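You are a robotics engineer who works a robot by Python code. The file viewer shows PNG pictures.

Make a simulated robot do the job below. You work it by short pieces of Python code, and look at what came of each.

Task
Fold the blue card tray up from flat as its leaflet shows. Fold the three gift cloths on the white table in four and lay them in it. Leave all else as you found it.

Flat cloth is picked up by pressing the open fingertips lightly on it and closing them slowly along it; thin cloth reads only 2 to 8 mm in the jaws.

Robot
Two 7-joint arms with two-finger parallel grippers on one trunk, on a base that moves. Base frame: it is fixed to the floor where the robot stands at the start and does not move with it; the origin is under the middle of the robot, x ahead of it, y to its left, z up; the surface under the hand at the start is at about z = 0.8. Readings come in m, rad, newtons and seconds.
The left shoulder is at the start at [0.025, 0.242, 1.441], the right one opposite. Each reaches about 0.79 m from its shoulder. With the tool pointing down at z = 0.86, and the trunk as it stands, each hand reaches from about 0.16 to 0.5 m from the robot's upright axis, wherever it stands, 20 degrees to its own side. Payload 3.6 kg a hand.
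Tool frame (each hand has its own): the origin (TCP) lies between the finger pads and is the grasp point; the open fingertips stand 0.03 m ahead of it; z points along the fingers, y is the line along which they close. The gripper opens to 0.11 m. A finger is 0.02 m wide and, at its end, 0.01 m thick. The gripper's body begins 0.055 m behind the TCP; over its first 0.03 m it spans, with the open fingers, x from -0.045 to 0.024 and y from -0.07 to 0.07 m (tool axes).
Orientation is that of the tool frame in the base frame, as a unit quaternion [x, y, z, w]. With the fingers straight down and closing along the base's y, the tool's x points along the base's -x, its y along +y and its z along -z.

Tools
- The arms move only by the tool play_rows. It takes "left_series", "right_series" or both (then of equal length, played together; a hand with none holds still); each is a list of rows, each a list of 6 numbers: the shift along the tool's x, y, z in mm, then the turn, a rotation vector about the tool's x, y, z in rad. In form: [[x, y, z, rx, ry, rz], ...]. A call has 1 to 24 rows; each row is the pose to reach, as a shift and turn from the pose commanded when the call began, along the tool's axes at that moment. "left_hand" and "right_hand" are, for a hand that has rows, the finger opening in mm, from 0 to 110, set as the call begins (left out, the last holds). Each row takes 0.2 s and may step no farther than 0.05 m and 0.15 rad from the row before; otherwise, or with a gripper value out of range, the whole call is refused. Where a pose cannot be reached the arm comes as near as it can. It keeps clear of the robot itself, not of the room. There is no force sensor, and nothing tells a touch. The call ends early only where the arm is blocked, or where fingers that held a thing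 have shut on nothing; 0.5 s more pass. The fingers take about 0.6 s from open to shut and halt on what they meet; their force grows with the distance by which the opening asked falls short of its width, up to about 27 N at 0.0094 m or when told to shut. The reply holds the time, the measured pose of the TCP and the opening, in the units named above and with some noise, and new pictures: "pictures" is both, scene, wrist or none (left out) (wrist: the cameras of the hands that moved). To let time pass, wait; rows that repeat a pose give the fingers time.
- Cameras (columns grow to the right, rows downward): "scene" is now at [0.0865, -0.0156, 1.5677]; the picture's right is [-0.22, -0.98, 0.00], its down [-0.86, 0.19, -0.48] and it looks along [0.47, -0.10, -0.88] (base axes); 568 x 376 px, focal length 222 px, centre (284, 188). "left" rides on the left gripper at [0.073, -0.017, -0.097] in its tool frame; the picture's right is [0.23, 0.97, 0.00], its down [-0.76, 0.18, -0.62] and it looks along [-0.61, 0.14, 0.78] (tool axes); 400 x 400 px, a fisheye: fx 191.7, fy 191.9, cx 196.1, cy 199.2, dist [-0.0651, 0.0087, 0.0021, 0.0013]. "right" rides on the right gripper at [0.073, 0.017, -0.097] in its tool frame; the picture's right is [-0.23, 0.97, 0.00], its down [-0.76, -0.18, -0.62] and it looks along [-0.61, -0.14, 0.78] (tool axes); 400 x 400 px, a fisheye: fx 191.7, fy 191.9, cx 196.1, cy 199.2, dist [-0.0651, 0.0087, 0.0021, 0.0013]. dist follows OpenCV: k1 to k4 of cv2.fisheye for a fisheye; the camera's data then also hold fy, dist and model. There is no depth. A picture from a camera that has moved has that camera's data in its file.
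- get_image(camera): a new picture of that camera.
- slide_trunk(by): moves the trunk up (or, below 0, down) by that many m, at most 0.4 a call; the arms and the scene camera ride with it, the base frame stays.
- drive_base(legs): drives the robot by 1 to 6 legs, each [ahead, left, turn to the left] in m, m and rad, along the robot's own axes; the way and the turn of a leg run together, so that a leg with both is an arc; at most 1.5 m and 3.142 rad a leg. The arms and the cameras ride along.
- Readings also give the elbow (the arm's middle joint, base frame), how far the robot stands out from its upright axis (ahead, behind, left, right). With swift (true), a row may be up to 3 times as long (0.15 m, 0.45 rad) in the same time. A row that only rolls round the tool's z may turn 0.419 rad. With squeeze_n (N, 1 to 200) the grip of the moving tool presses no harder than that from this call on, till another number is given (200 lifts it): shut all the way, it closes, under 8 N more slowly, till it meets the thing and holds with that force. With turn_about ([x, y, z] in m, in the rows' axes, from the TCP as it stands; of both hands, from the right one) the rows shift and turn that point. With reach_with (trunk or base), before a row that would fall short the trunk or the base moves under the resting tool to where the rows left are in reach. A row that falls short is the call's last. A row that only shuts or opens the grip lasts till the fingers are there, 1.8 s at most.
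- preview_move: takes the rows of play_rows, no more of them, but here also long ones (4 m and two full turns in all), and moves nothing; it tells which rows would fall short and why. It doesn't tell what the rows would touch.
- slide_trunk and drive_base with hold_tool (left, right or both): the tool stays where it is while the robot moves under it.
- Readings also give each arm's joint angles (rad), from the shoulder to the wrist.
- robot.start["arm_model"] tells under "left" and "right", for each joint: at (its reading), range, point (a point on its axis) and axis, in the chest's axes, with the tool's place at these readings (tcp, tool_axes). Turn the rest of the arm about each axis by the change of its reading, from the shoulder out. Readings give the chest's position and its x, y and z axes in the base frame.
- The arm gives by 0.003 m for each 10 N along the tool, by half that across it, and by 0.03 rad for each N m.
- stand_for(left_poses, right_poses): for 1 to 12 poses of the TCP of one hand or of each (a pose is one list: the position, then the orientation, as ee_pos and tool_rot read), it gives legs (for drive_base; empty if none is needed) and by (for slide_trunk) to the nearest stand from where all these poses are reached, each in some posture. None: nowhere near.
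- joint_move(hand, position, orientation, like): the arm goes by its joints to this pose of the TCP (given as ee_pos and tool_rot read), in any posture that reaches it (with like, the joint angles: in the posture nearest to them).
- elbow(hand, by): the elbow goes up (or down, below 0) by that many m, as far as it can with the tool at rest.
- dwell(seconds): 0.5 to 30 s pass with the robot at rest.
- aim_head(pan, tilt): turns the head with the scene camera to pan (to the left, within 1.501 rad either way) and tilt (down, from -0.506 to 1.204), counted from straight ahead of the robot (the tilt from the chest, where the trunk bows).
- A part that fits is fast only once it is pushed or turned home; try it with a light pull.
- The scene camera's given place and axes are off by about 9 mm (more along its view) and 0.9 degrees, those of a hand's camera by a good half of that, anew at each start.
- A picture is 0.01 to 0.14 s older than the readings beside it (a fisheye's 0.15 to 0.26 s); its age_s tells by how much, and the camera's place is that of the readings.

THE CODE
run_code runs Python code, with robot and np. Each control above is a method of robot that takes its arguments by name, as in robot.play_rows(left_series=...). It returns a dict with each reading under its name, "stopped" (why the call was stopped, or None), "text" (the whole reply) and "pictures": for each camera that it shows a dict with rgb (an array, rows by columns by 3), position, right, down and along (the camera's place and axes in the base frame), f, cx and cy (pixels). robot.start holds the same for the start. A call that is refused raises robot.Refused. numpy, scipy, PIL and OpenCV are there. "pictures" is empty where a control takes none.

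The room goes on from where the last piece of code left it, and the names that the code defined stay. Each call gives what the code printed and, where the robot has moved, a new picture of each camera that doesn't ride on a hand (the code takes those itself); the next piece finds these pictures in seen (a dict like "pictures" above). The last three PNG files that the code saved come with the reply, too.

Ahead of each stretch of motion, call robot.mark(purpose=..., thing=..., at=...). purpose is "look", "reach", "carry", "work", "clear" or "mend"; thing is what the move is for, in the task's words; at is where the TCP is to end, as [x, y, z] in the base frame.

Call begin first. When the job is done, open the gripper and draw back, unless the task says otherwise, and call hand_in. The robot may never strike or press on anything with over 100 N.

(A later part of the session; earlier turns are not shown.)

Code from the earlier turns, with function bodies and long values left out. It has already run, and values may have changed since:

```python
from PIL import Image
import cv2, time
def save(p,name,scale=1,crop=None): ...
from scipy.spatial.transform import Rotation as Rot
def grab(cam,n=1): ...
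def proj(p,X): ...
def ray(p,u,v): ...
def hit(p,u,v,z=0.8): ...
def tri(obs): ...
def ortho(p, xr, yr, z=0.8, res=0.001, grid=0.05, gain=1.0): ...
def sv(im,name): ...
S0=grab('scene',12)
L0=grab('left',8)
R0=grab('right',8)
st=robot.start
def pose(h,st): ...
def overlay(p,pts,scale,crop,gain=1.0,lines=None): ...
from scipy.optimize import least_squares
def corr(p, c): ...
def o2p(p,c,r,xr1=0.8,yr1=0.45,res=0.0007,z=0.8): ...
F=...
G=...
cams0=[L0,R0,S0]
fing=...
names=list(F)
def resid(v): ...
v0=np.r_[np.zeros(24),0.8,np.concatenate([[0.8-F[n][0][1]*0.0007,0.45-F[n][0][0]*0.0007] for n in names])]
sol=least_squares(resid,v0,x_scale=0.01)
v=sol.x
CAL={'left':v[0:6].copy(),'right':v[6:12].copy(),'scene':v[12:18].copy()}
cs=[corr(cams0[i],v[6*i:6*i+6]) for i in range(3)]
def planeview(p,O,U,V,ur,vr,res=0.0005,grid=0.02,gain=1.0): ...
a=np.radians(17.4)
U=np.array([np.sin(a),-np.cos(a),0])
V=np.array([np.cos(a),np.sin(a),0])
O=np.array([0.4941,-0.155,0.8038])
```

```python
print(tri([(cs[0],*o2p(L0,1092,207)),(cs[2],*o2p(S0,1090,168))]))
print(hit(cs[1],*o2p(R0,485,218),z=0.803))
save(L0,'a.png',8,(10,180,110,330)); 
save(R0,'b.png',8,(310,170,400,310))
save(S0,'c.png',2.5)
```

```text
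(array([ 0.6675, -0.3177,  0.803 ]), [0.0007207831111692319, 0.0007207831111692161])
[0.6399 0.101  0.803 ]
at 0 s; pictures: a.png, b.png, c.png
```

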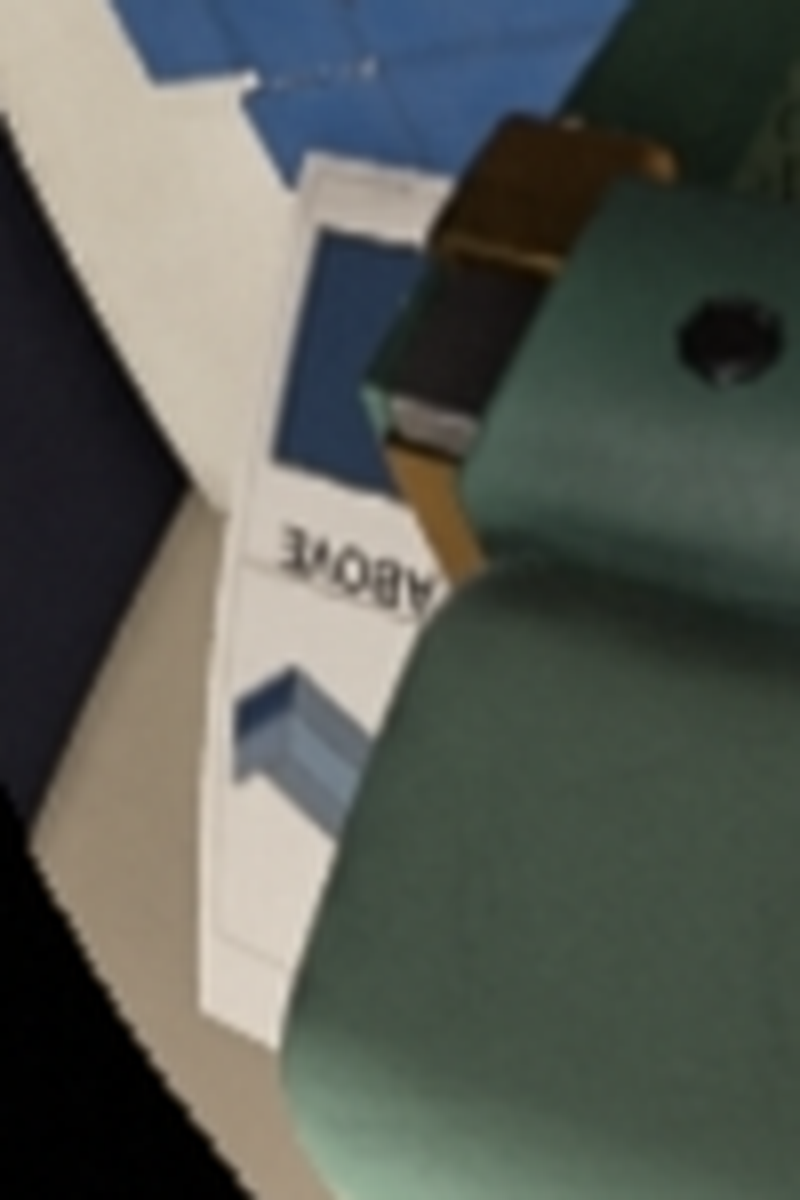

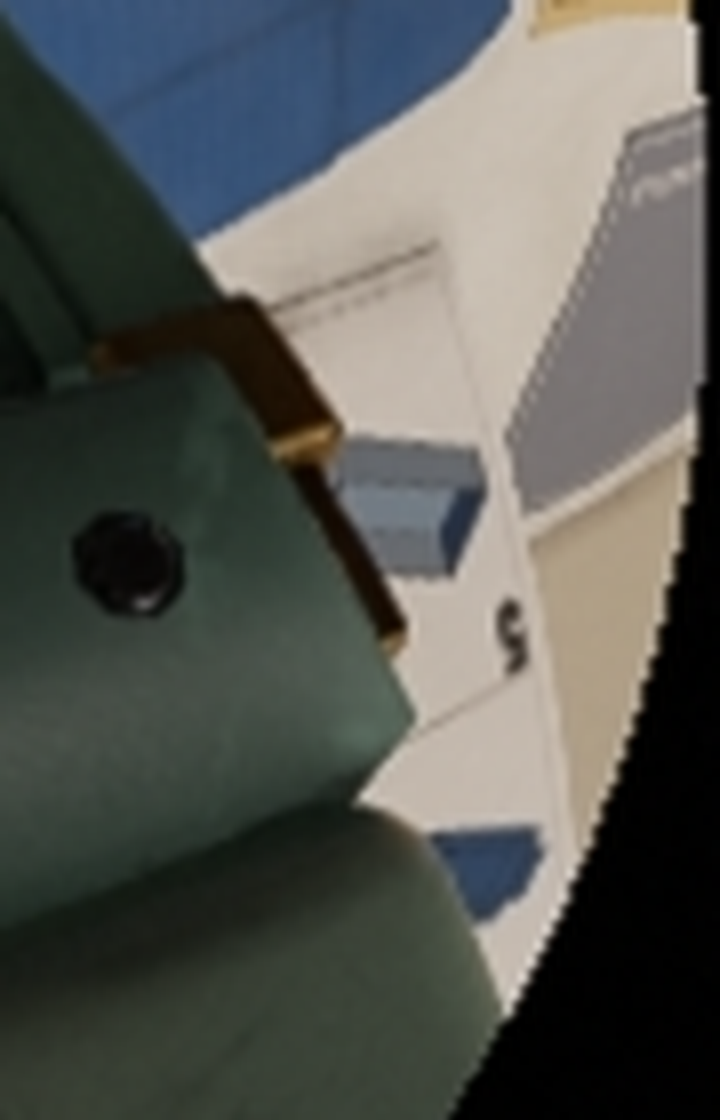

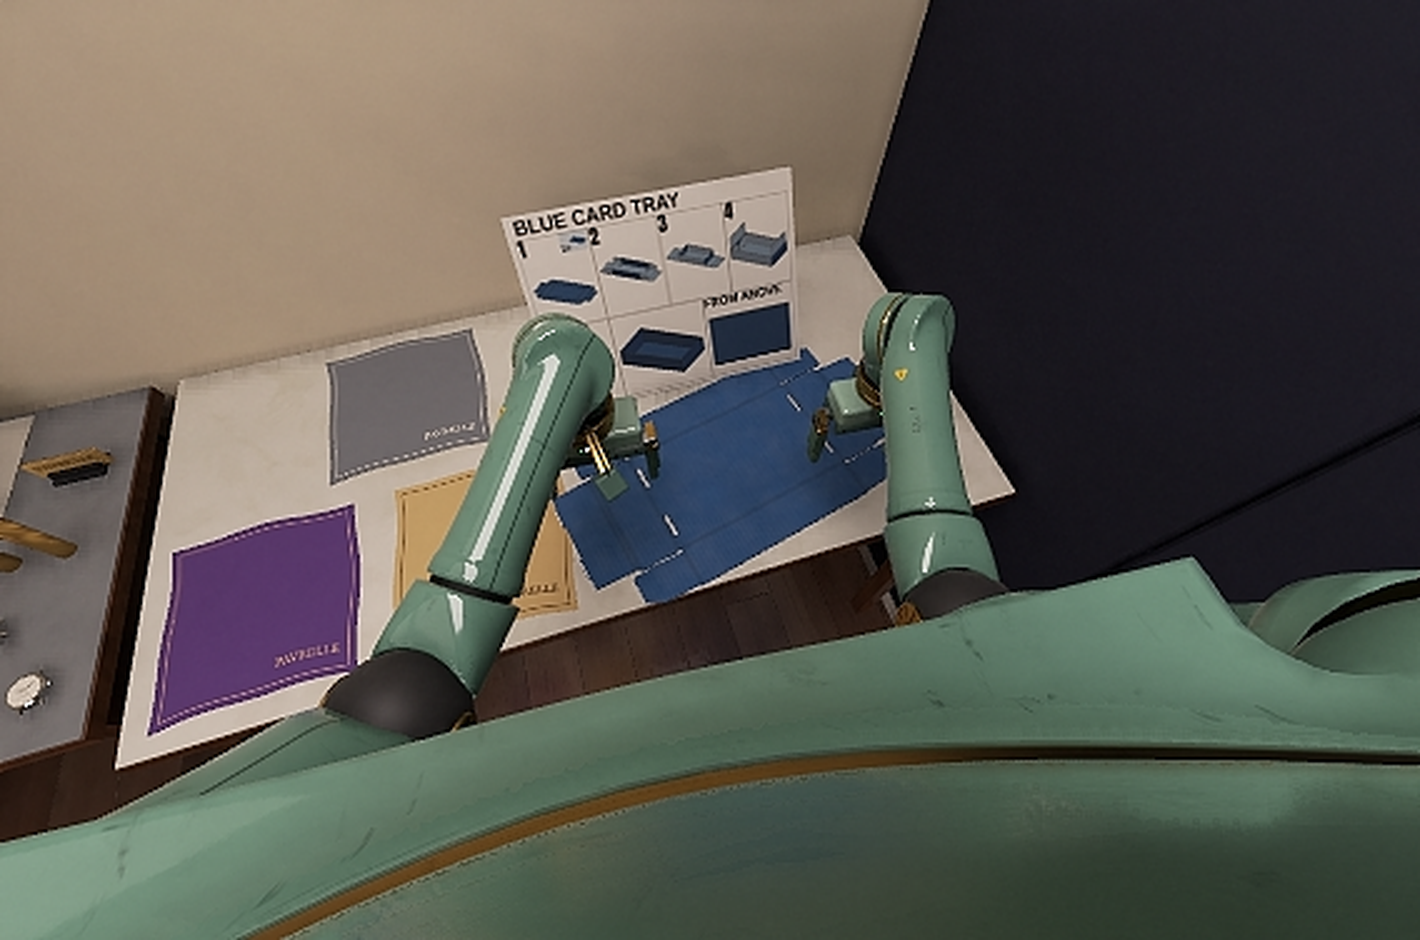

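```python
print('leaflet top right',tri([(cs[0],34.7,305.5),(cs[2],316.3,66.5)]))
for uv in((275,48),(325,195)): print('skirting',hit(cs[1],uv[0]/2.5,uv[1]/2.5,z=0))
for n,uv in dict(nl=(116,768),fl=(180,381),fr=(850,237),nr=(1015,492)).items(): print('table',n,hit(cs[2],uv[0]/2.5-.3,uv[1]/2.5-.3,z=0.801))
print('table nr',hit(cs[1],96/2.5-.3,356/2.5-.3,z=0.801))
for uv in((420,140),(640,112),(800,116)): print('edge',hit(cs[1],uv[0]/2.5,uv[1]/2.5,z=0.801))
for uv in((250,123),(400,115),(650,137),(850,230)): print('edgeL',hit(cs[0],uv[0]/2.5,uv[1]/2.5,z=0.801))
for uv in((385,80),(420,100),(500,118),(580,130),(622,126)): print('base',hit(cs[0],uv[0]/2.5,uv[1]/2.5,z=0.03))
AM=robot.start['arm_model']
def fk(h,q,chest=None):
    m=AM[h]; T=np.eye(4); pts=[]; axs=[]
    for i in range(7):
        p=np.array(m['point'][i]); ax=np.array(m['axis'][i]); ax=ax/np.linalg.norm(ax)
        pts.append(T[:3,:3]@p+T[:3,3]); axs.append(T[:3,:3]@ax)
        Rm=Rot.from_rotvec(ax*(q[i]-m['at'][i])).as_matrix(); D=np.eye(4); D[:3,:3]=Rm; D[:3,3]=p-Rm@p; T=T@D
    P=T[:3,:3]@np.array(m['tcp'])+T[:3,3]; Rm=T[:3,:3]@np.array(m['tool_axes']).T
    pts=np.array(pts); axs=np.array(axs)
    if chest is not None:
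        c,A=chest; P=A@P+c; Rm=A@Rm; pts=pts@A.T+c; axs=axs@A.T
    return P,Rm,pts,axs
def chest_of(s): return np.array(s['chest position']),np.array(s['chest axes']).T
for h in('left','right'): print(fk(h,st[h+'_joint angles'],chest_of(st))[:3])
r=robot.preview_move(right_series=[[0,0,100,0,0,-1.57]]); print(r)
```

```text
leaflet top right (array([ 0.8136, -0.3052,  1.062 ]), [0.003258763544605015, 0.0032587635446049493])
skirting [-0.1692 -0.6278  0.    ]
skirting [ 0.2679 -0.6069  0.    ]
table nl [0.2506 0.6706 0.801 ]
table fl [0.852  0.7191 0.801 ]
table fr [ 0.9454 -0.5092  0.801 ]
table nr [ 0.3461 -0.5587  0.801 ]
table nr [ 0.3506 -0.5608  0.801 ]
edge [ 0.3161 -0.2976  0.801 ]
edge [ 0.3169 -0.1853  0.801 ]
edge [ 0.3099 -0.0797  0.801 ]
edgeL [ 0.3133 -0.1513  0.801 ]
edgeL [ 0.3062 -0.0488  0.801 ]
edgeL [0.2789 0.1022 0.801 ]
edgeL [0.2615 0.2796 0.801 ]
base [ 0.1277 -0.262   0.03  ]
base [ 0.172  -0.1736  0.03  ]
base [0.1851 0.003  0.03  ]
base [0.1637 0.1735 0.03  ]
base [0.1183 0.2586 0.03  ]
(array([0.4068, 0.0383, 1.0043]), array([[-1.    , -0.0014, -0.0048],
       [-0.0014,  1.    , -0.0045],
       [ 0.0048, -0.0045, -0.9999]]), array([[0.0248, 0.1738, 1.441 ],
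       [0.0248, 0.2418, 1.441 ],
       [0.0574, 0.2273, 1.3546],
       [0.1568, 0.1801, 1.1636],
       [0.241 , 0.1337, 1.1541],
       [0.4077, 0.0392, 1.1943],
       [0.4075, 0.0389, 1.1393]]))
(array([ 0.4142, -0.2893,  0.9627]), array([[-1.    , -0.003 ,  0.0019],
       [-0.003 ,  1.    ,  0.0087],
       [-0.0019,  0.0087, -1.    ]]), array([[ 0.0248, -0.1736,  1.4411],
       [ 0.0248, -0.2416,  1.4411],
       [ 0.0491, -0.2329,  1.3511],
       [ 0.1332, -0.2204,  1.1478],
       [ 0.226 , -0.2406,  1.1299],
       [ 0.4139, -0.291 ,  1.1527],
       [ 0.414 , -0.2904,  1.0977]]))
{'stopped': None, 'text': 'every row is in reach', 'every row is in reach': '', 'pictures': {}}
at 0 s; pictures: scene
```

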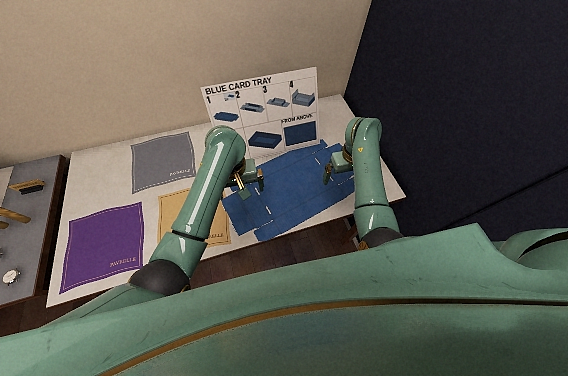

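```python
from scipy.spatial.transform import Slerp
CMD={}; LAST={}
def upd(r,sync=()):
    global LAST
    LAST=r
    for h in sync: CMD[h]=pose(h,r)
    return r
def Rd(psi_deg):
    p=np.radians(psi_deg); return np.array([[-np.cos(p),-np.sin(p),0],[-np.sin(p),np.cos(p),0],[0,0,-1.0]]).T
def rot(ax,deg): ax=np.array(ax,float); return Rot.from_rotvec(ax/np.linalg.norm(ax)*np.radians(deg)).as_matrix()
def cam(name,n=4):
    p=grab(name,n); q=corr(p,CAL[name]); q['raw']=p; return q
def show(r=None):
    r=r or LAST
    for h in('left','right'):
        P,Rm=pose(h,r); print(h,P,'err mm',np.round((P-CMD[h][0])*1000,1),'rot err',np.round(Rot.from_matrix(Rm@CMD[h][1].T).as_rotvec(),3),'w',r[h+'_width'],'elbow',r[h+'_elbow'],'q',r[h+'_joint angles'])
    print('t',r['t'],'stopped',r['stopped'],'base',r['robot x, y, heading'],'out',r['stands out'],'chest',r['chest position'])
robot.mark(purpose='reach',thing='blue card tray',at=[0.44,-0.10,0.875])
r=robot.drive_base(legs=[[0.035,-0.172,0.0765]],hold_tool='right'); upd(r,('left','right')); print(r['text'])
```

```text
t: 2.1
left_ee_pos: [0.4114, 0.023, 1.004]
left_tool_rot: [-0.005, 1.0, -0.003, -0.003]
left_width: 0.11
left_joint angles: [0.41, -0.094, -0.574, 1.388, 0.932, -2.215, 1.382]
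left_elbow: [0.17, 0.1791, 1.1661]
right_ee_pos: [0.4141, -0.2881, 0.9624]
right_tool_rot: [-0.002, 1.0, 0.004, 0.0]
right_width: 0.11
right_joint angles: [0.251, -0.129, 0.258, 1.494, 2.255, 2.091, 2.19]
right_elbow: [0.131, -0.227, 1.146]
trunk travel left (down, up): [-0.555, 0.208]
robot x, y, heading: [0.0037, -0.0216, 0.01]
stands out: [0.46, 0.28, 0.3, 0.34]
chest position: [0.0098, -0.0181, 1.4412]
chest axes: [[0.9999, 0.0087, -0.0141], [-0.0087, 1.0, -0.0007], [0.0141, 0.0008, 0.9999]]
head pan, tilt: [-0.22, 1.07]
cut short: leg 1
at 2 s; pictures: scene
```

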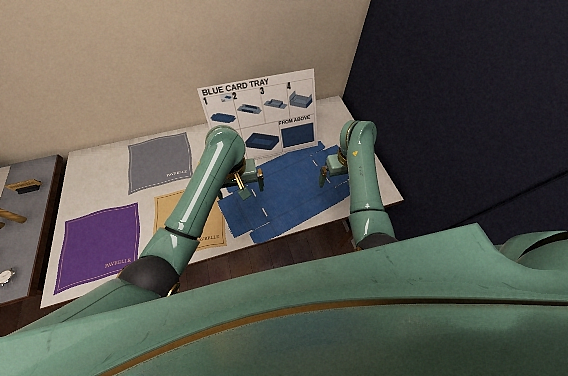

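```python
print({k:v for k,v in r.items() if k not in('pictures','text')})
```

```text
{'stopped': None, 't': 2.1, 'left_ee_pos': [0.4114, 0.023, 1.004], 'left_tool_rot': [-0.005, 1.0, -0.003, -0.003], 'left_width': 0.11, 'left_joint angles': [0.41, -0.094, -0.574, 1.388, 0.932, -2.215, 1.382], 'left_elbow': [0.17, 0.1791, 1.1661], 'right_ee_pos': [0.4141, -0.2881, 0.9624], 'right_tool_rot': [-0.002, 1.0, 0.004, 0.0], 'right_width': 0.11, 'right_joint angles': [0.251, -0.129, 0.258, 1.494, 2.255, 2.091, 2.19], 'right_elbow': [0.131, -0.227, 1.146], 'trunk travel left (down, up)': [-0.555, 0.208], 'robot x, y, heading': [0.0037, -0.0216, 0.01], 'stands out': [0.46, 0.28, 0.3, 0.34], 'chest position': [0.0098, -0.0181, 1.4412], 'chest axes': [[0.9999, 0.0087, -0.0141], [-0.0087, 1.0, -0.0007], [0.0141, 0.0008, 0.9999]], 'head pan, tilt': [-0.22, 1.07], 'cut short': 'leg 1'}
at 2 s; pictures: none, as the robot has not moved
```

```python
r=robot.drive_base(legs=[[0.025,-0.152,0.068]]); upd(r,('left','right')); print(r['text'])
```

```text
t: 4.9
left_ee_pos: [0.4392, -0.0974, 1.004]
left_tool_rot: [-0.039, 0.999, -0.003, -0.003]
left_width: 0.11
left_joint angles: [0.41, -0.094, -0.574, 1.388, 0.932, -2.213, 1.382]
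left_elbow: [0.187, 0.0419, 1.1659]
right_ee_pos: [0.4633, -0.4073, 0.9622]
right_tool_rot: [-0.036, 0.999, 0.003, 0.0]
right_width: 0.11
right_joint angles: [0.234, -0.052, 0.168, 1.492, 2.34, 2.105, 2.265]
right_elbow: [0.1749, -0.3871, 1.1439]
trunk travel left (down, up): [-0.555, 0.208]
robot x, y, heading: [0.0378, -0.1668, 0.078]
stands out: [0.46, 0.3, 0.3, 0.34]
chest position: [0.0413, -0.1662, 1.4415]
chest axes: [[0.9969, 0.0776, -0.0141], [-0.0776, 0.997, -0.0004], [0.014, 0.0015, 0.9999]]
head pan, tilt: [-0.22, 1.07]
at 5 s; pictures: scene
```

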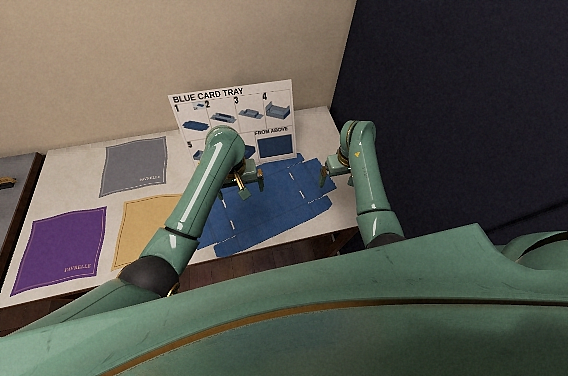

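```python
VIEWS=[dict(left=L0,right=R0,scene=S0,st=st)]
VIEWS.append(dict(left=grab('left',6),right=grab('right',6),scene=grab('scene',6),st=LAST))
robot.mark(purpose='reach',thing='blue card tray',at=[0.44,-0.10,0.904])
r=robot.slide_trunk(by=-0.10); upd(r,('left','right')); show()
VIEWS.append(dict(left=grab('left',6),right=grab('right',6),scene=grab('scene',6),st=LAST))
for n,c in (('left','a'),('right','b')):
    sv(planeview(corr(VIEWS[2][n],CAL[n]),O,U,V,(-0.3,0.3),(-0.2,0.17),res=0.0005,gain=1.4),c+'.png')
sv(planeview(corr(VIEWS[2]['scene'],CAL['scene']),O,U,V,(-0.35,0.35),(-0.2,0.25),res=0.0005,gain=1.4),'c.png')
```

```text
left [ 0.4394 -0.0978  0.9046] err mm [0. 0. 0.] rot err [0. 0. 0.] w 0.11 elbow [0.1881, 0.0419, 1.0601] q [0.405, -0.094, -0.571, 1.44, 0.932, -2.248, 1.403]
right [ 0.4635 -0.4082  0.8622] err mm [0. 0. 0.] rot err [0. 0. 0.] w 0.11 elbow [0.175, -0.388, 1.04] q [0.229, -0.049, 0.159, 1.541, 2.339, 2.128, 2.257]
t 6.7 stopped None base [0.0379, -0.1668, 0.078] out [0.46, 0.3, 0.3, 0.34] chest [0.0521, -0.1661, 1.3416]
at 7 s; pictures: scene, a.png, b.png, c.png
```

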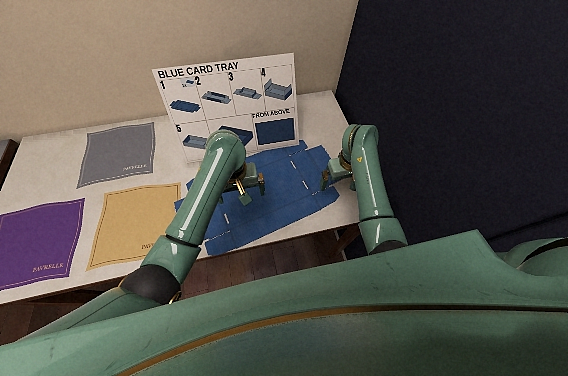

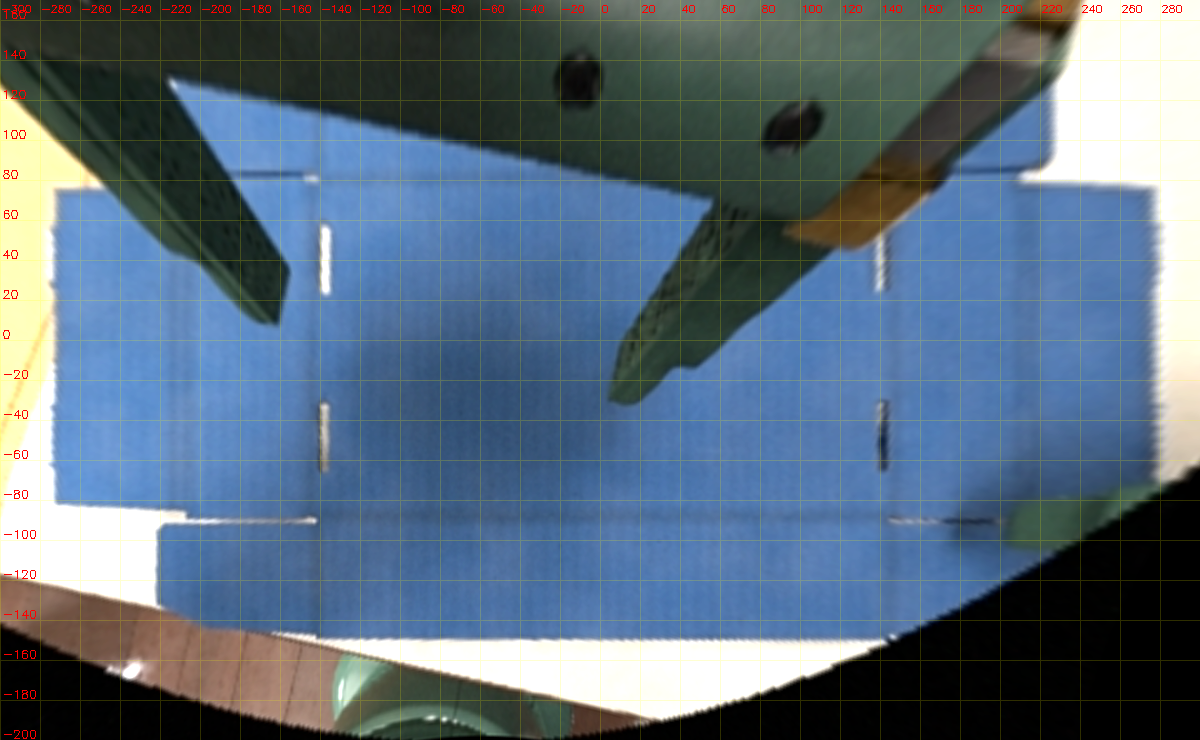

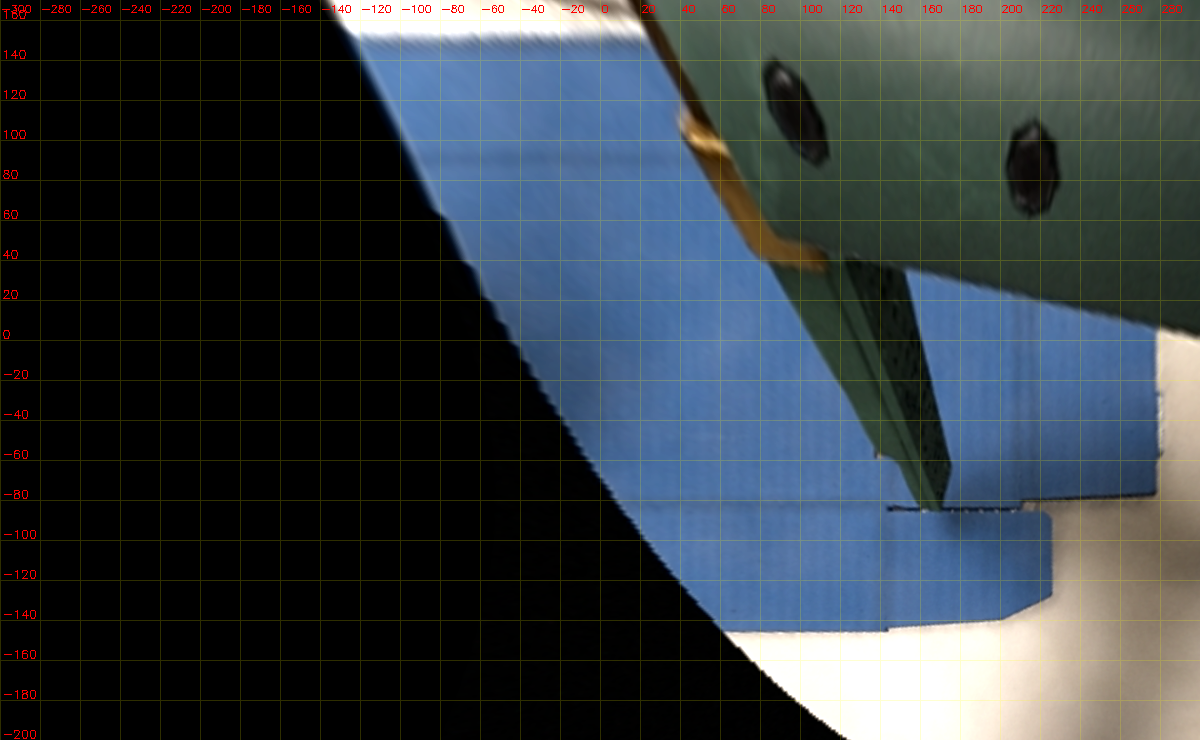

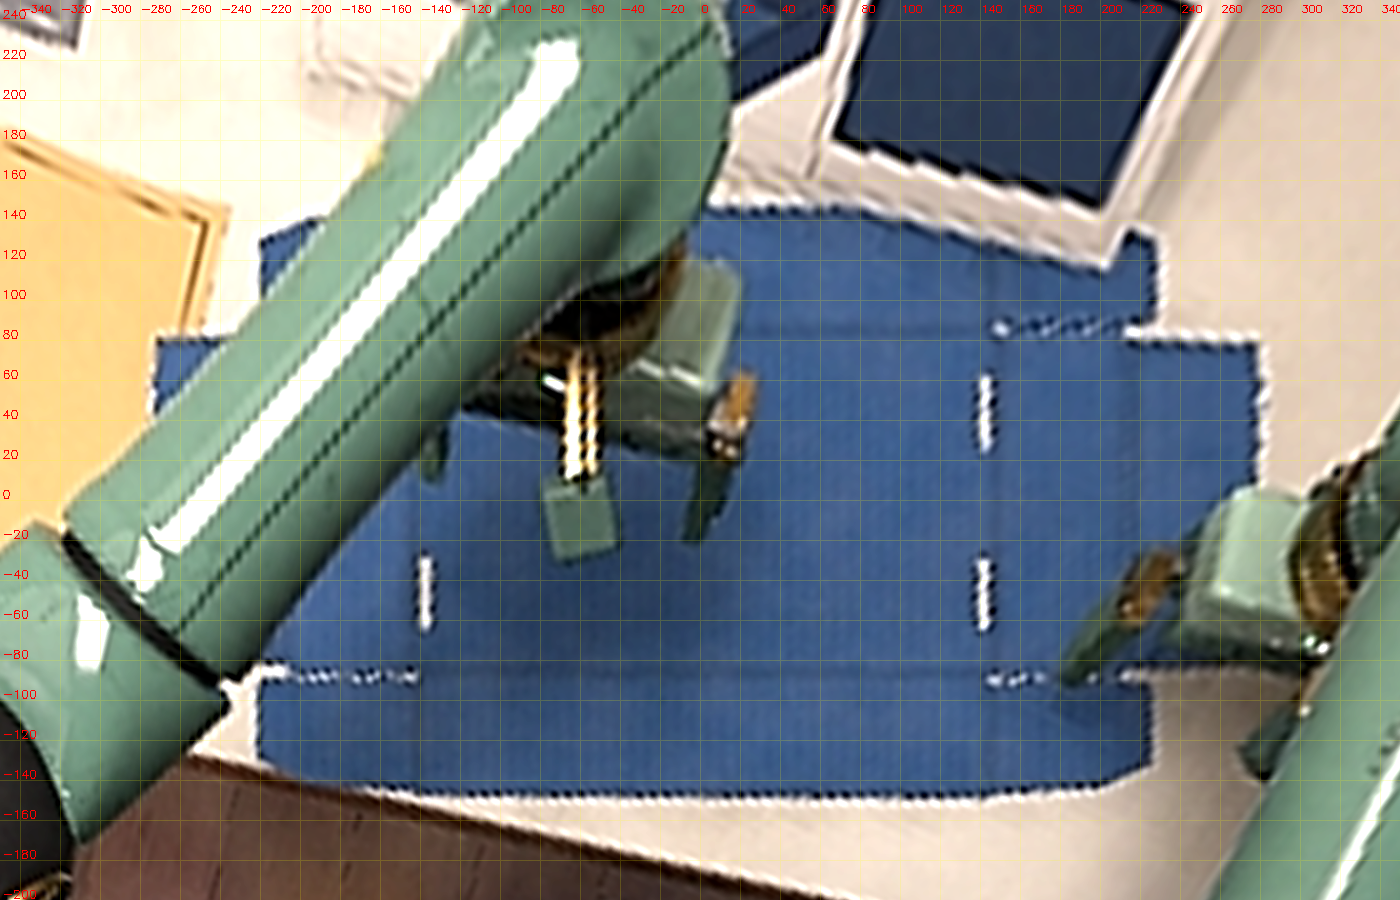

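```python
def interp(a,b,n,ease=False):
    sl=Slerp([0,1],Rot.from_matrix([a[1],b[1]])); out=[]
    for i in range(1,n+1):
        s=i/n
        if ease: s=0.5*s+0.5*(0.5-0.5*np.cos(np.pi*s))
        out.append((np.array(a[0])*(1-s)+np.array(b[0])*s,sl(s).as_matrix()))
    return out
def path(h,wps,step=0.035,rstep=0.115,start=None):
    cur=start or CMD[h]; out=[]
    for w in wps:
        P=np.array(w[0],float); Rm=w[1] if len(w)>1 and w[1] is not None else cur[1]
        n=max(1,int(np.ceil(max(np.linalg.norm(P-cur[0])/step,Rot.from_matrix(Rm@cur[1].T).magnitude()/rstep)-1e-6)))
        if len(w)>2: n=max(n,w[2])
        out+=interp(cur,(P,Rm),n); cur=(P,Rm)
    return out
def torows(h,ps):
    P0,R0_=CMD[h]
    return [[float(x) for x in np.r_[R0_.T@(P-P0)*1000,Rot.from_matrix(R0_.T@Rm).as_rotvec()]] for P,Rm in ps]
def pad(L,R):
    n=max(len(L or []),len(R or []))
    if L: L=L+[L[-1]]*(n-len(L))
    if R: R=R+[R[-1]]*(n-len(R))
    return L,R,n
def prev(L=None,R=None):
    L,R,n=pad(L,R); kw={}
    idx=list(range(n)) if n<=24 else sorted(set(np.round(np.linspace(0,n-1,24)).astype(int)))
    if L: kw['left_series']=torows('left',[L[i] for i in idx])
    if R: kw['right_series']=torows('right',[R[i] for i in idx])
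    t=robot.preview_move(**kw)['text']; return t
def play(L=None,R=None,lw=None,rw=None,check=True,quiet=False,**kw):
    L,R,n=pad(L,R)
    if check:
        t=prev(L,R)
        if not t.startswith('every row'): raise RuntimeError('preview: '+t)
    for i in range(0,n,24):
        a=dict(kw)
        if L: a['left_series']=torows('left',L[i:i+24])
        if R: a['right_series']=torows('right',R[i:i+24])
        if lw is not None and i==0: a['left_hand']=lw
        if rw is not None and i==0: a['right_hand']=rw
        r=robot.play_rows(**a); upd(r)
        if L: CMD['left']=L[i:i+24][-1]
        if R: CMD['right']=R[i:i+24][-1]
        extra={k:v for k,v in r.items() if k not in st and k not in('pictures',)}
        if r['stopped'] or extra:
            print('!!',r['stopped'],extra); show(); raise RuntimeError('stopped')
    if not quiet: show()
    return r
Z=np.array([0,0,1.0])
def B(u,v,z=None):
    p=O+U*u/1000+V*v/1000
    if z is not None: p[2]=z
    return p
aT=np.radians(4.5); UT=np.array([np.sin(aT),-np.cos(aT),0]); VT=np.array([np.cos(aT),np.sin(aT),0]); CT=np.array([0.4315,-0.210,0.803])
robot.mark(purpose='reach',thing='blue card tray',at=list(B(-70,0,0.835)))
Rp=path('right',[(CT+UT*0.12-VT*0.05+Z*0.087,Rd(60),9),(CT+UT*0.08-VT*0.10+Z*0.075,Rd(94.5),6)])
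Lp=path('left',[(B(-70,0,0.865),Rd(17.4),8),(B(-70,0,0.838),None,7)])
play(Lp,Rp)
```

```text
!! None {"left joints allow a turn about the tool's z of": [4.538, -0.873], "right joints allow a turn about the tool's z of": [1.047, -4.712]}
left [ 0.4731 -0.0876  0.8378] err mm [-0.1  0.6 -0.2] rot err [ 0.002  0.002 -0.003] w 0.11 elbow [0.2201, 0.0422, 1.0782] q [0.524, -0.098, -0.607, 1.045, 0.761, -1.817, 1.368]
right [ 0.338  -0.2968  0.8784] err mm [-0.1  0.8  0.4] rot err [-0.003 -0.    -0.001] w 0.11 elbow [0.1039, -0.464, 1.0331] q [-0.009, 0.237, -0.503, 1.96, 2.515, 2.25, 1.326]
t 10.2 stopped None base [0.0378, -0.1668, 0.078] out [0.5, 0.3, 0.3, 0.37] chest [0.0524, -0.1659, 1.3413]
Traceback (most recent call last):
  File "code13", line 59, in <module>
    play(Lp,Rp)
    ~~~~^^^^^^^
  File "code13", line 47, in play
    print('!!',r['stopped'],extra); show(); raise RuntimeError('stopped')
                                            ^^^^^^^^^^^^^^^^^^^^^^^^^^^^^
RuntimeError: stopped
at 10 s; pictures: scene
```

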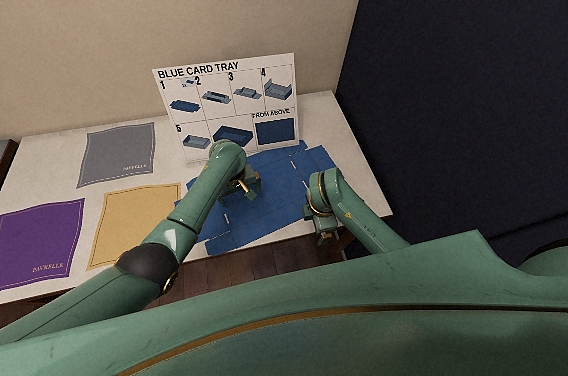

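```python
def play(L=None,R=None,lw=None,rw=None,check=True,quiet=False,**kw):
    L,R,n=pad(L,R)
    if check:
        t=prev(L,R)
        if not t.startswith('every row'): raise RuntimeError('preview: '+t)
    for i in range(0,n,24):
        a=dict(kw)
        if L: a['left_series']=torows('left',L[i:i+24])
        if R: a['right_series']=torows('right',R[i:i+24])
        if lw is not None and i==0: a['left_hand']=lw
        if rw is not None and i==0: a['right_hand']=rw
        r=robot.play_rows(**a); upd(r)
        if L: CMD['left']=L[i:i+24][-1]
        if R: CMD['right']=R[i:i+24][-1]
        extra={k:v for k,v in r.items() if k not in st and k!='pictures' and 'joints allow' not in k}
        if extra: print('extra',extra)
        if r['stopped'] or any(('short' in k or 'block' in k) for k in extra):
            print('!!',r['stopped']); show(); raise RuntimeError('stopped')
    if not quiet: show()
    return r
VIEWS.append(dict(left=grab('left',4),right=grab('right',4),scene=grab('scene',4),st=LAST))
play(path('left',[(B(-70,0,0.829),None,2)]))
save(cam('left'),'l.png',2.5)
```

```text
left [ 0.4735 -0.0877  0.8328] err mm [0.3 0.5 3.8] rot err [-0.006 -0.003 -0.003] w 0.1096 elbow [0.22, 0.043, 1.0782] q [0.527, -0.096, -0.613, 1.025, 0.756, -1.777, 1.344]
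right [ 0.3374 -0.297   0.8779] err mm [-0.7  0.6 -0.1] rot err [-0.003 -0.    -0.001] w 0.11 elbow [0.1039, -0.464, 1.0331] q [-0.01, 0.237, -0.499, 1.958, 2.517, 2.248, 1.328]
t 11.0 stopped None base [0.0378, -0.1667, 0.078] out [0.5, 0.3, 0.3, 0.37] chest [0.0515, -0.1657, 1.3415]
at 11 s; pictures: scene, l.png
```

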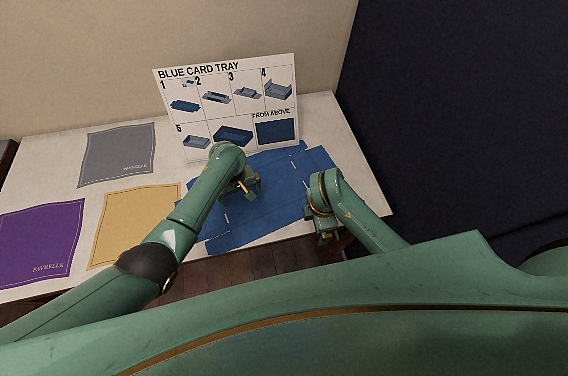

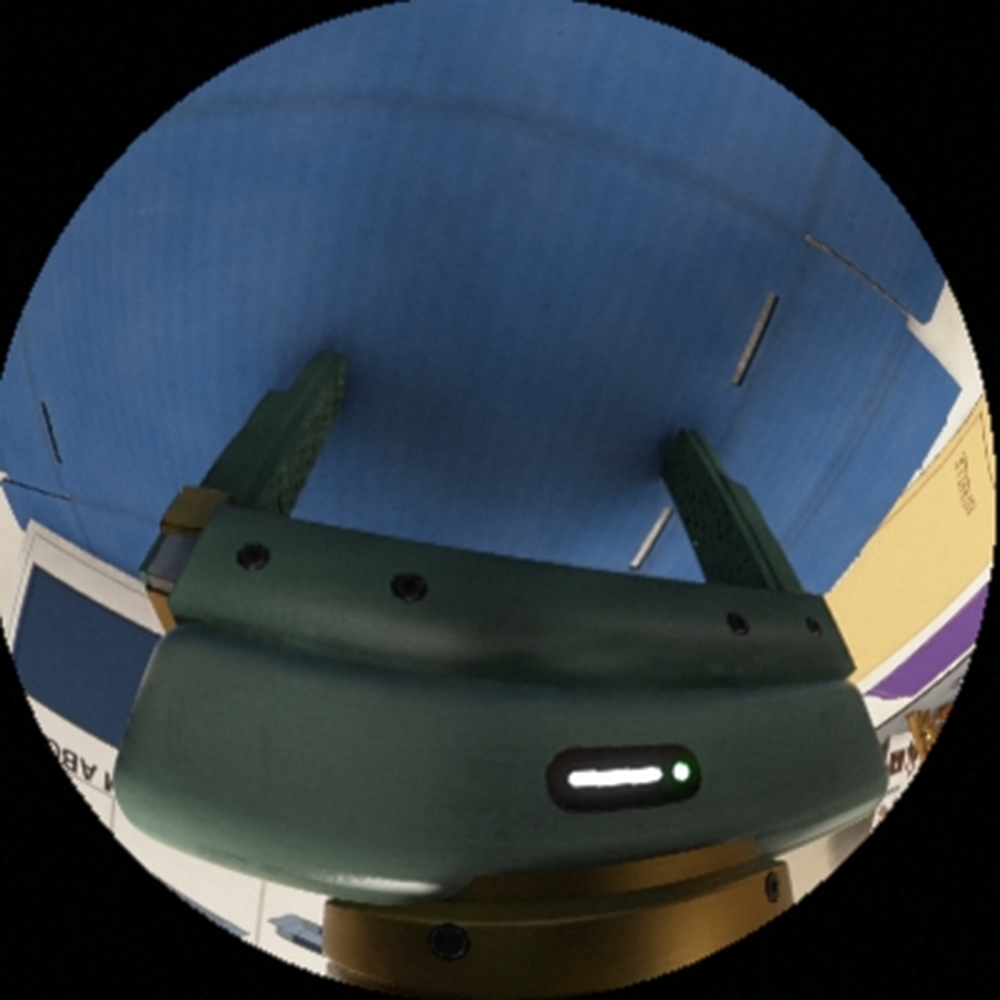

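```python
Sb=cam('scene',6)
PinT=CT-UT*0.070; PinT[2]=0.8305
robot.mark(purpose='carry',thing='blue card tray',at=list(PinT))
drag=interp((B(-70,0,0.8305),Rd(17.4)),(PinT,Rd(4.5)),10)
play(drag[:3])
Sa=cam('scene',6)
a=np.hstack([Sb['rgb'][40:270,130:410],Sa['rgb'][40:270,130:410]]); sv(cv2.resize(a,None,fx=3,fy=3,interpolation=cv2.INTER_CUBIC),'a.png')
print(np.abs(Sb['rgb'][55:130,150:300].astype(float)-Sa['rgb'][55:130,150:300]).mean())
```

```text
left [ 0.461  -0.1033  0.8329] err mm [2.  0.5 2.4] rot err [-0.006 -0.003  0.013] w 0.1097 elbow [0.2109, 0.0382, 1.0728] q [0.494, -0.108, -0.635, 1.07, 0.747, -1.799, 1.34]
right [ 0.3378 -0.2972  0.8779] err mm [-0.3  0.4 -0.1] rot err [-0.003 -0.    -0.004] w 0.11 elbow [0.1039, -0.464, 1.0331] q [-0.01, 0.237, -0.501, 1.96, 2.517, 2.248, 1.328]
t 12.0 stopped None base [0.0379, -0.1668, 0.078] out [0.49, 0.3, 0.3, 0.37] chest [0.052, -0.1659, 1.3413]
35.83946666666667
at 12 s; pictures: scene, a.png
```

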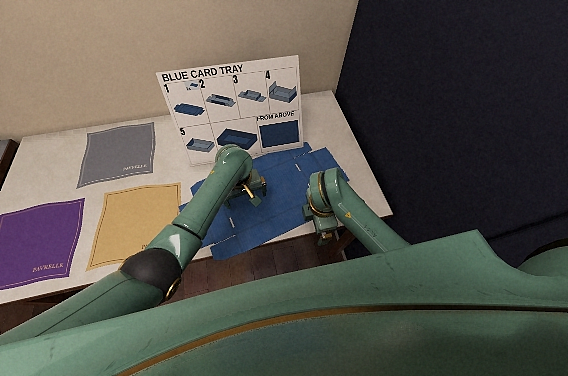

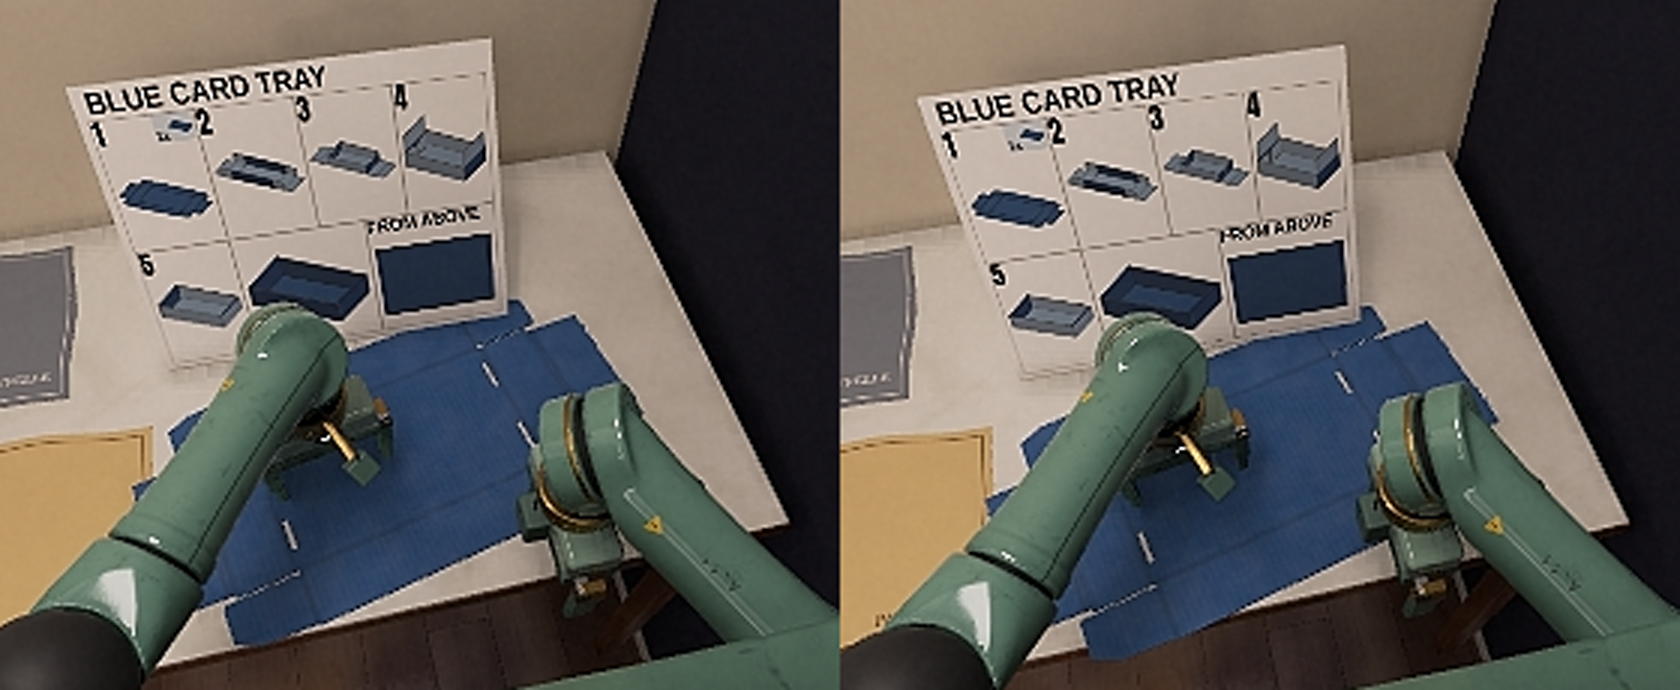

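```python
def leaf(p,pts):
    return [hit(p,u,v,z) for (u,v),z in zip(pts,(1.062,1.062,0.803,0.803))]
f=lambda x,y,o=0:(130+(x-o)/3-0.33,40+y/3-0.33)
print(leaf(Sb,[f(66,87),f(491,38),f(507,312),f(173,369)]))
print(leaf(Sa,[f(918,97,840),f(1344,44,840),f(1358,318,840),f(1024,379,840)]))
save(Sa,'a.png',8,(230,80,350,190))
sv(ortho(Sa,(0.25,0.9),(-0.6,0.3),z=0.803,res=0.0007,gain=1.3),'b.png')
save(cam('left'),'l.png',2.5)
```

```text
[array([0.7869, 0.106 , 1.062 ]), array([ 0.8101, -0.3074,  1.062 ]), array([ 0.6683, -0.3153,  0.803 ]), array([0.6402, 0.0936, 0.803 ])]
[array([0.7698, 0.0925, 1.062 ]), array([ 0.798 , -0.3188,  1.062 ]), array([ 0.657 , -0.3274,  0.803 ]), array([0.624 , 0.0798, 0.803 ])]
at 12 s; pictures: a.png, b.png, l.png
```

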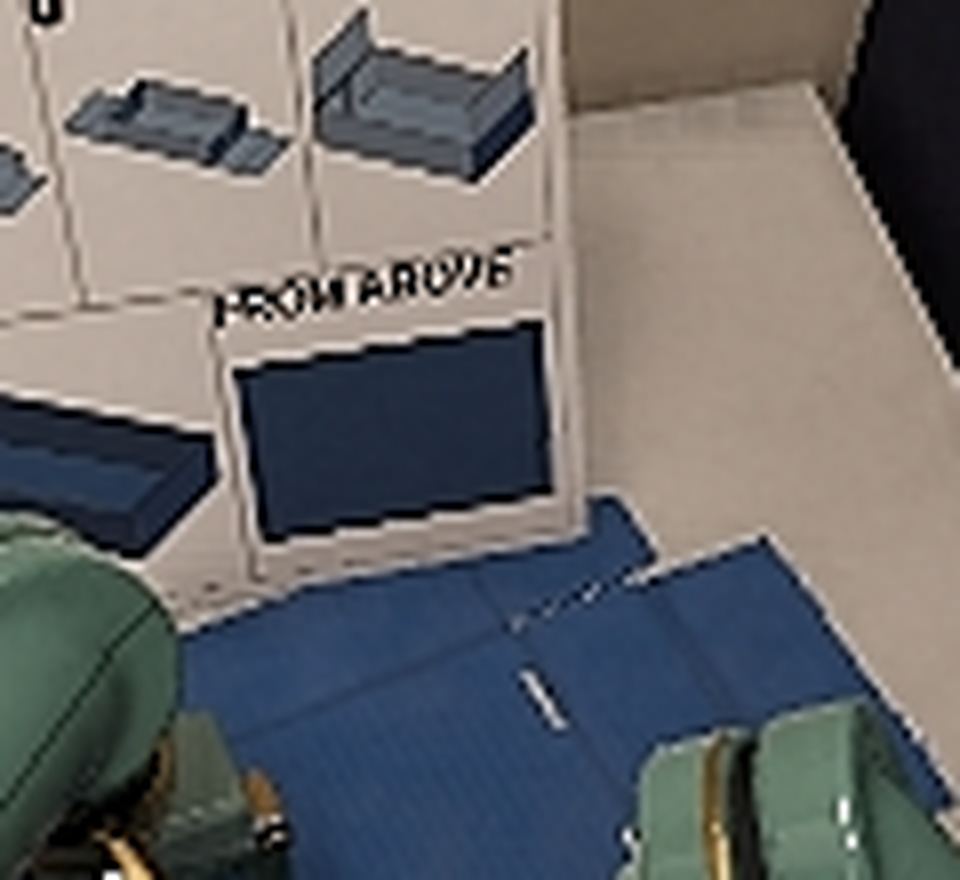

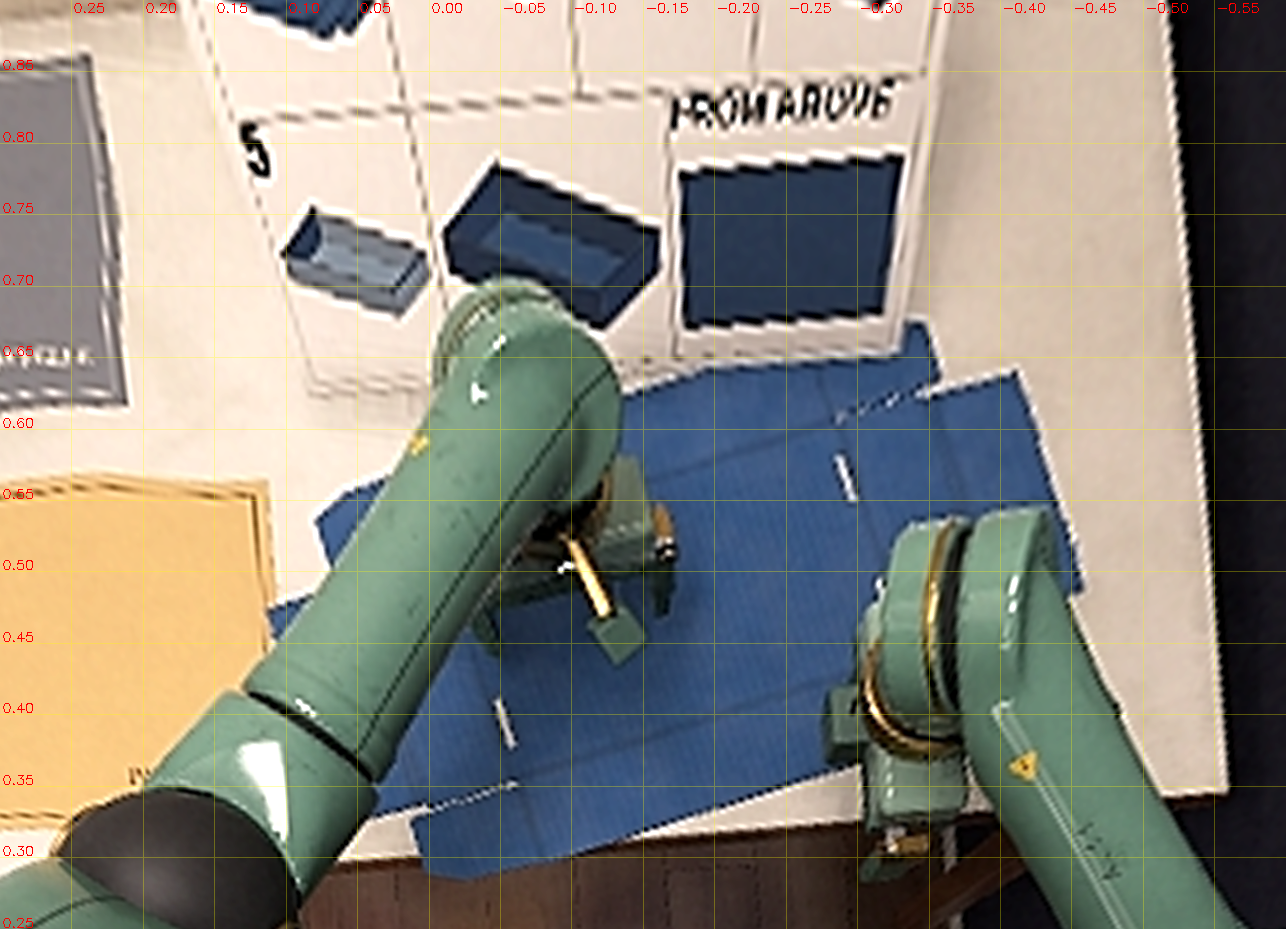

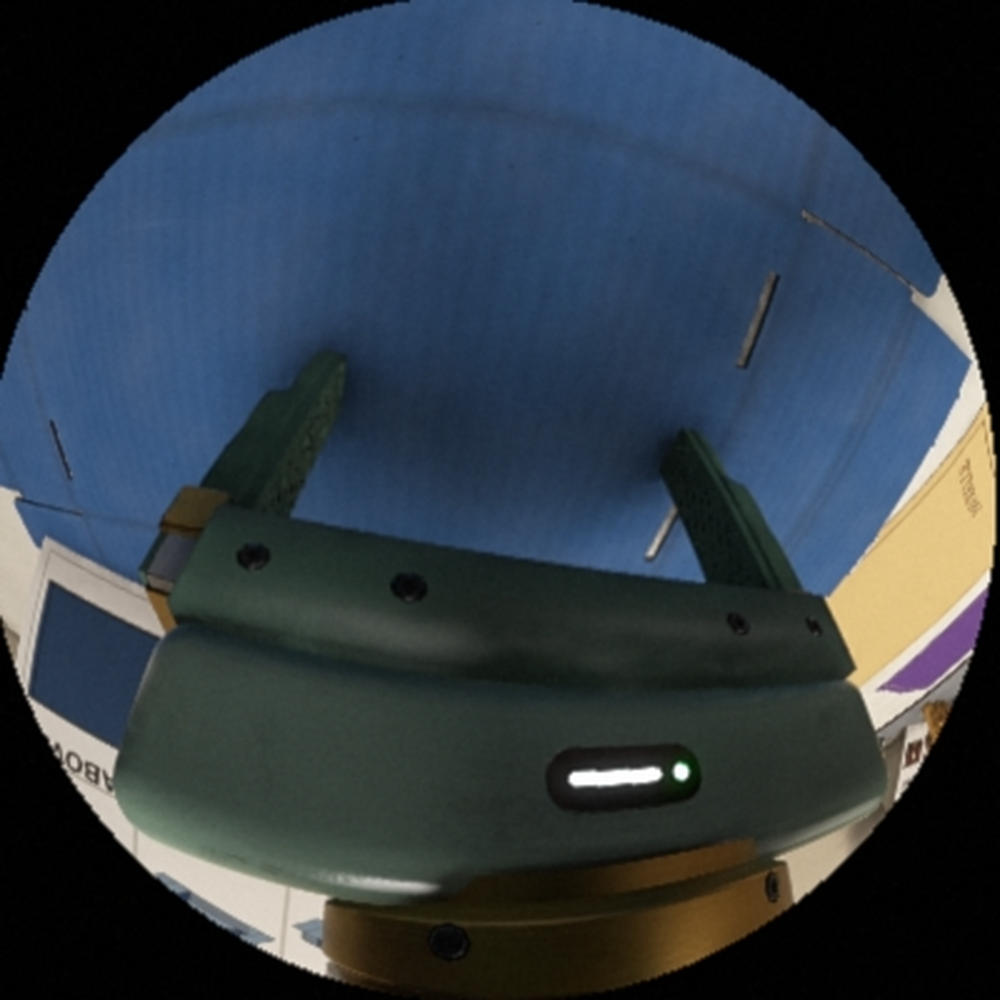

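```python
def tipP(tip,Rm,off=(0,0,0.03)): return np.array(tip)-Rm@np.array(off)
Rb=rot(UT,25)@Rd(94.5); print(Rb[:,2])
tip=np.array([0.638,-0.277,0.816])
robot.mark(purpose='mend',thing='leaflet',at=list(tipP(tip,Rb)))
Rp=path('right',[(tipP(tip-VT*0.06+Z*0.02,Rb),Rb,8),(tipP(tip,Rb),Rb,3)])
print(prev(None,Rp))
play(None,Rp,rw=0)
p=cam('right'); save(p,'r.png',2.5)
```

```text
[ 0.4213  0.0332 -0.9063]
every row is in reach
left [ 0.4607 -0.1035  0.8329] err mm [1.7 0.3 2.4] rot err [-0.007 -0.009  0.011] w 0.1097 elbow [0.2109, 0.0382, 1.0728] q [0.49, -0.106, -0.641, 1.073, 0.742, -1.794, 1.34]
right [ 0.6247 -0.2773  0.8434] err mm [-0.7  0.7  0.2] rot err [ 0.    -0.    -0.002] w 0.0 elbow [0.2729, -0.346, 1.0929] q [0.593, -0.138, -0.063, 0.843, 2.676, 1.138, 1.429]
t 14.6 stopped None base [0.0378, -0.1668, 0.078] out [0.6, 0.3, 0.3, 0.3] chest [0.0521, -0.1657, 1.3418]
at 15 s; pictures: scene, r.png
```

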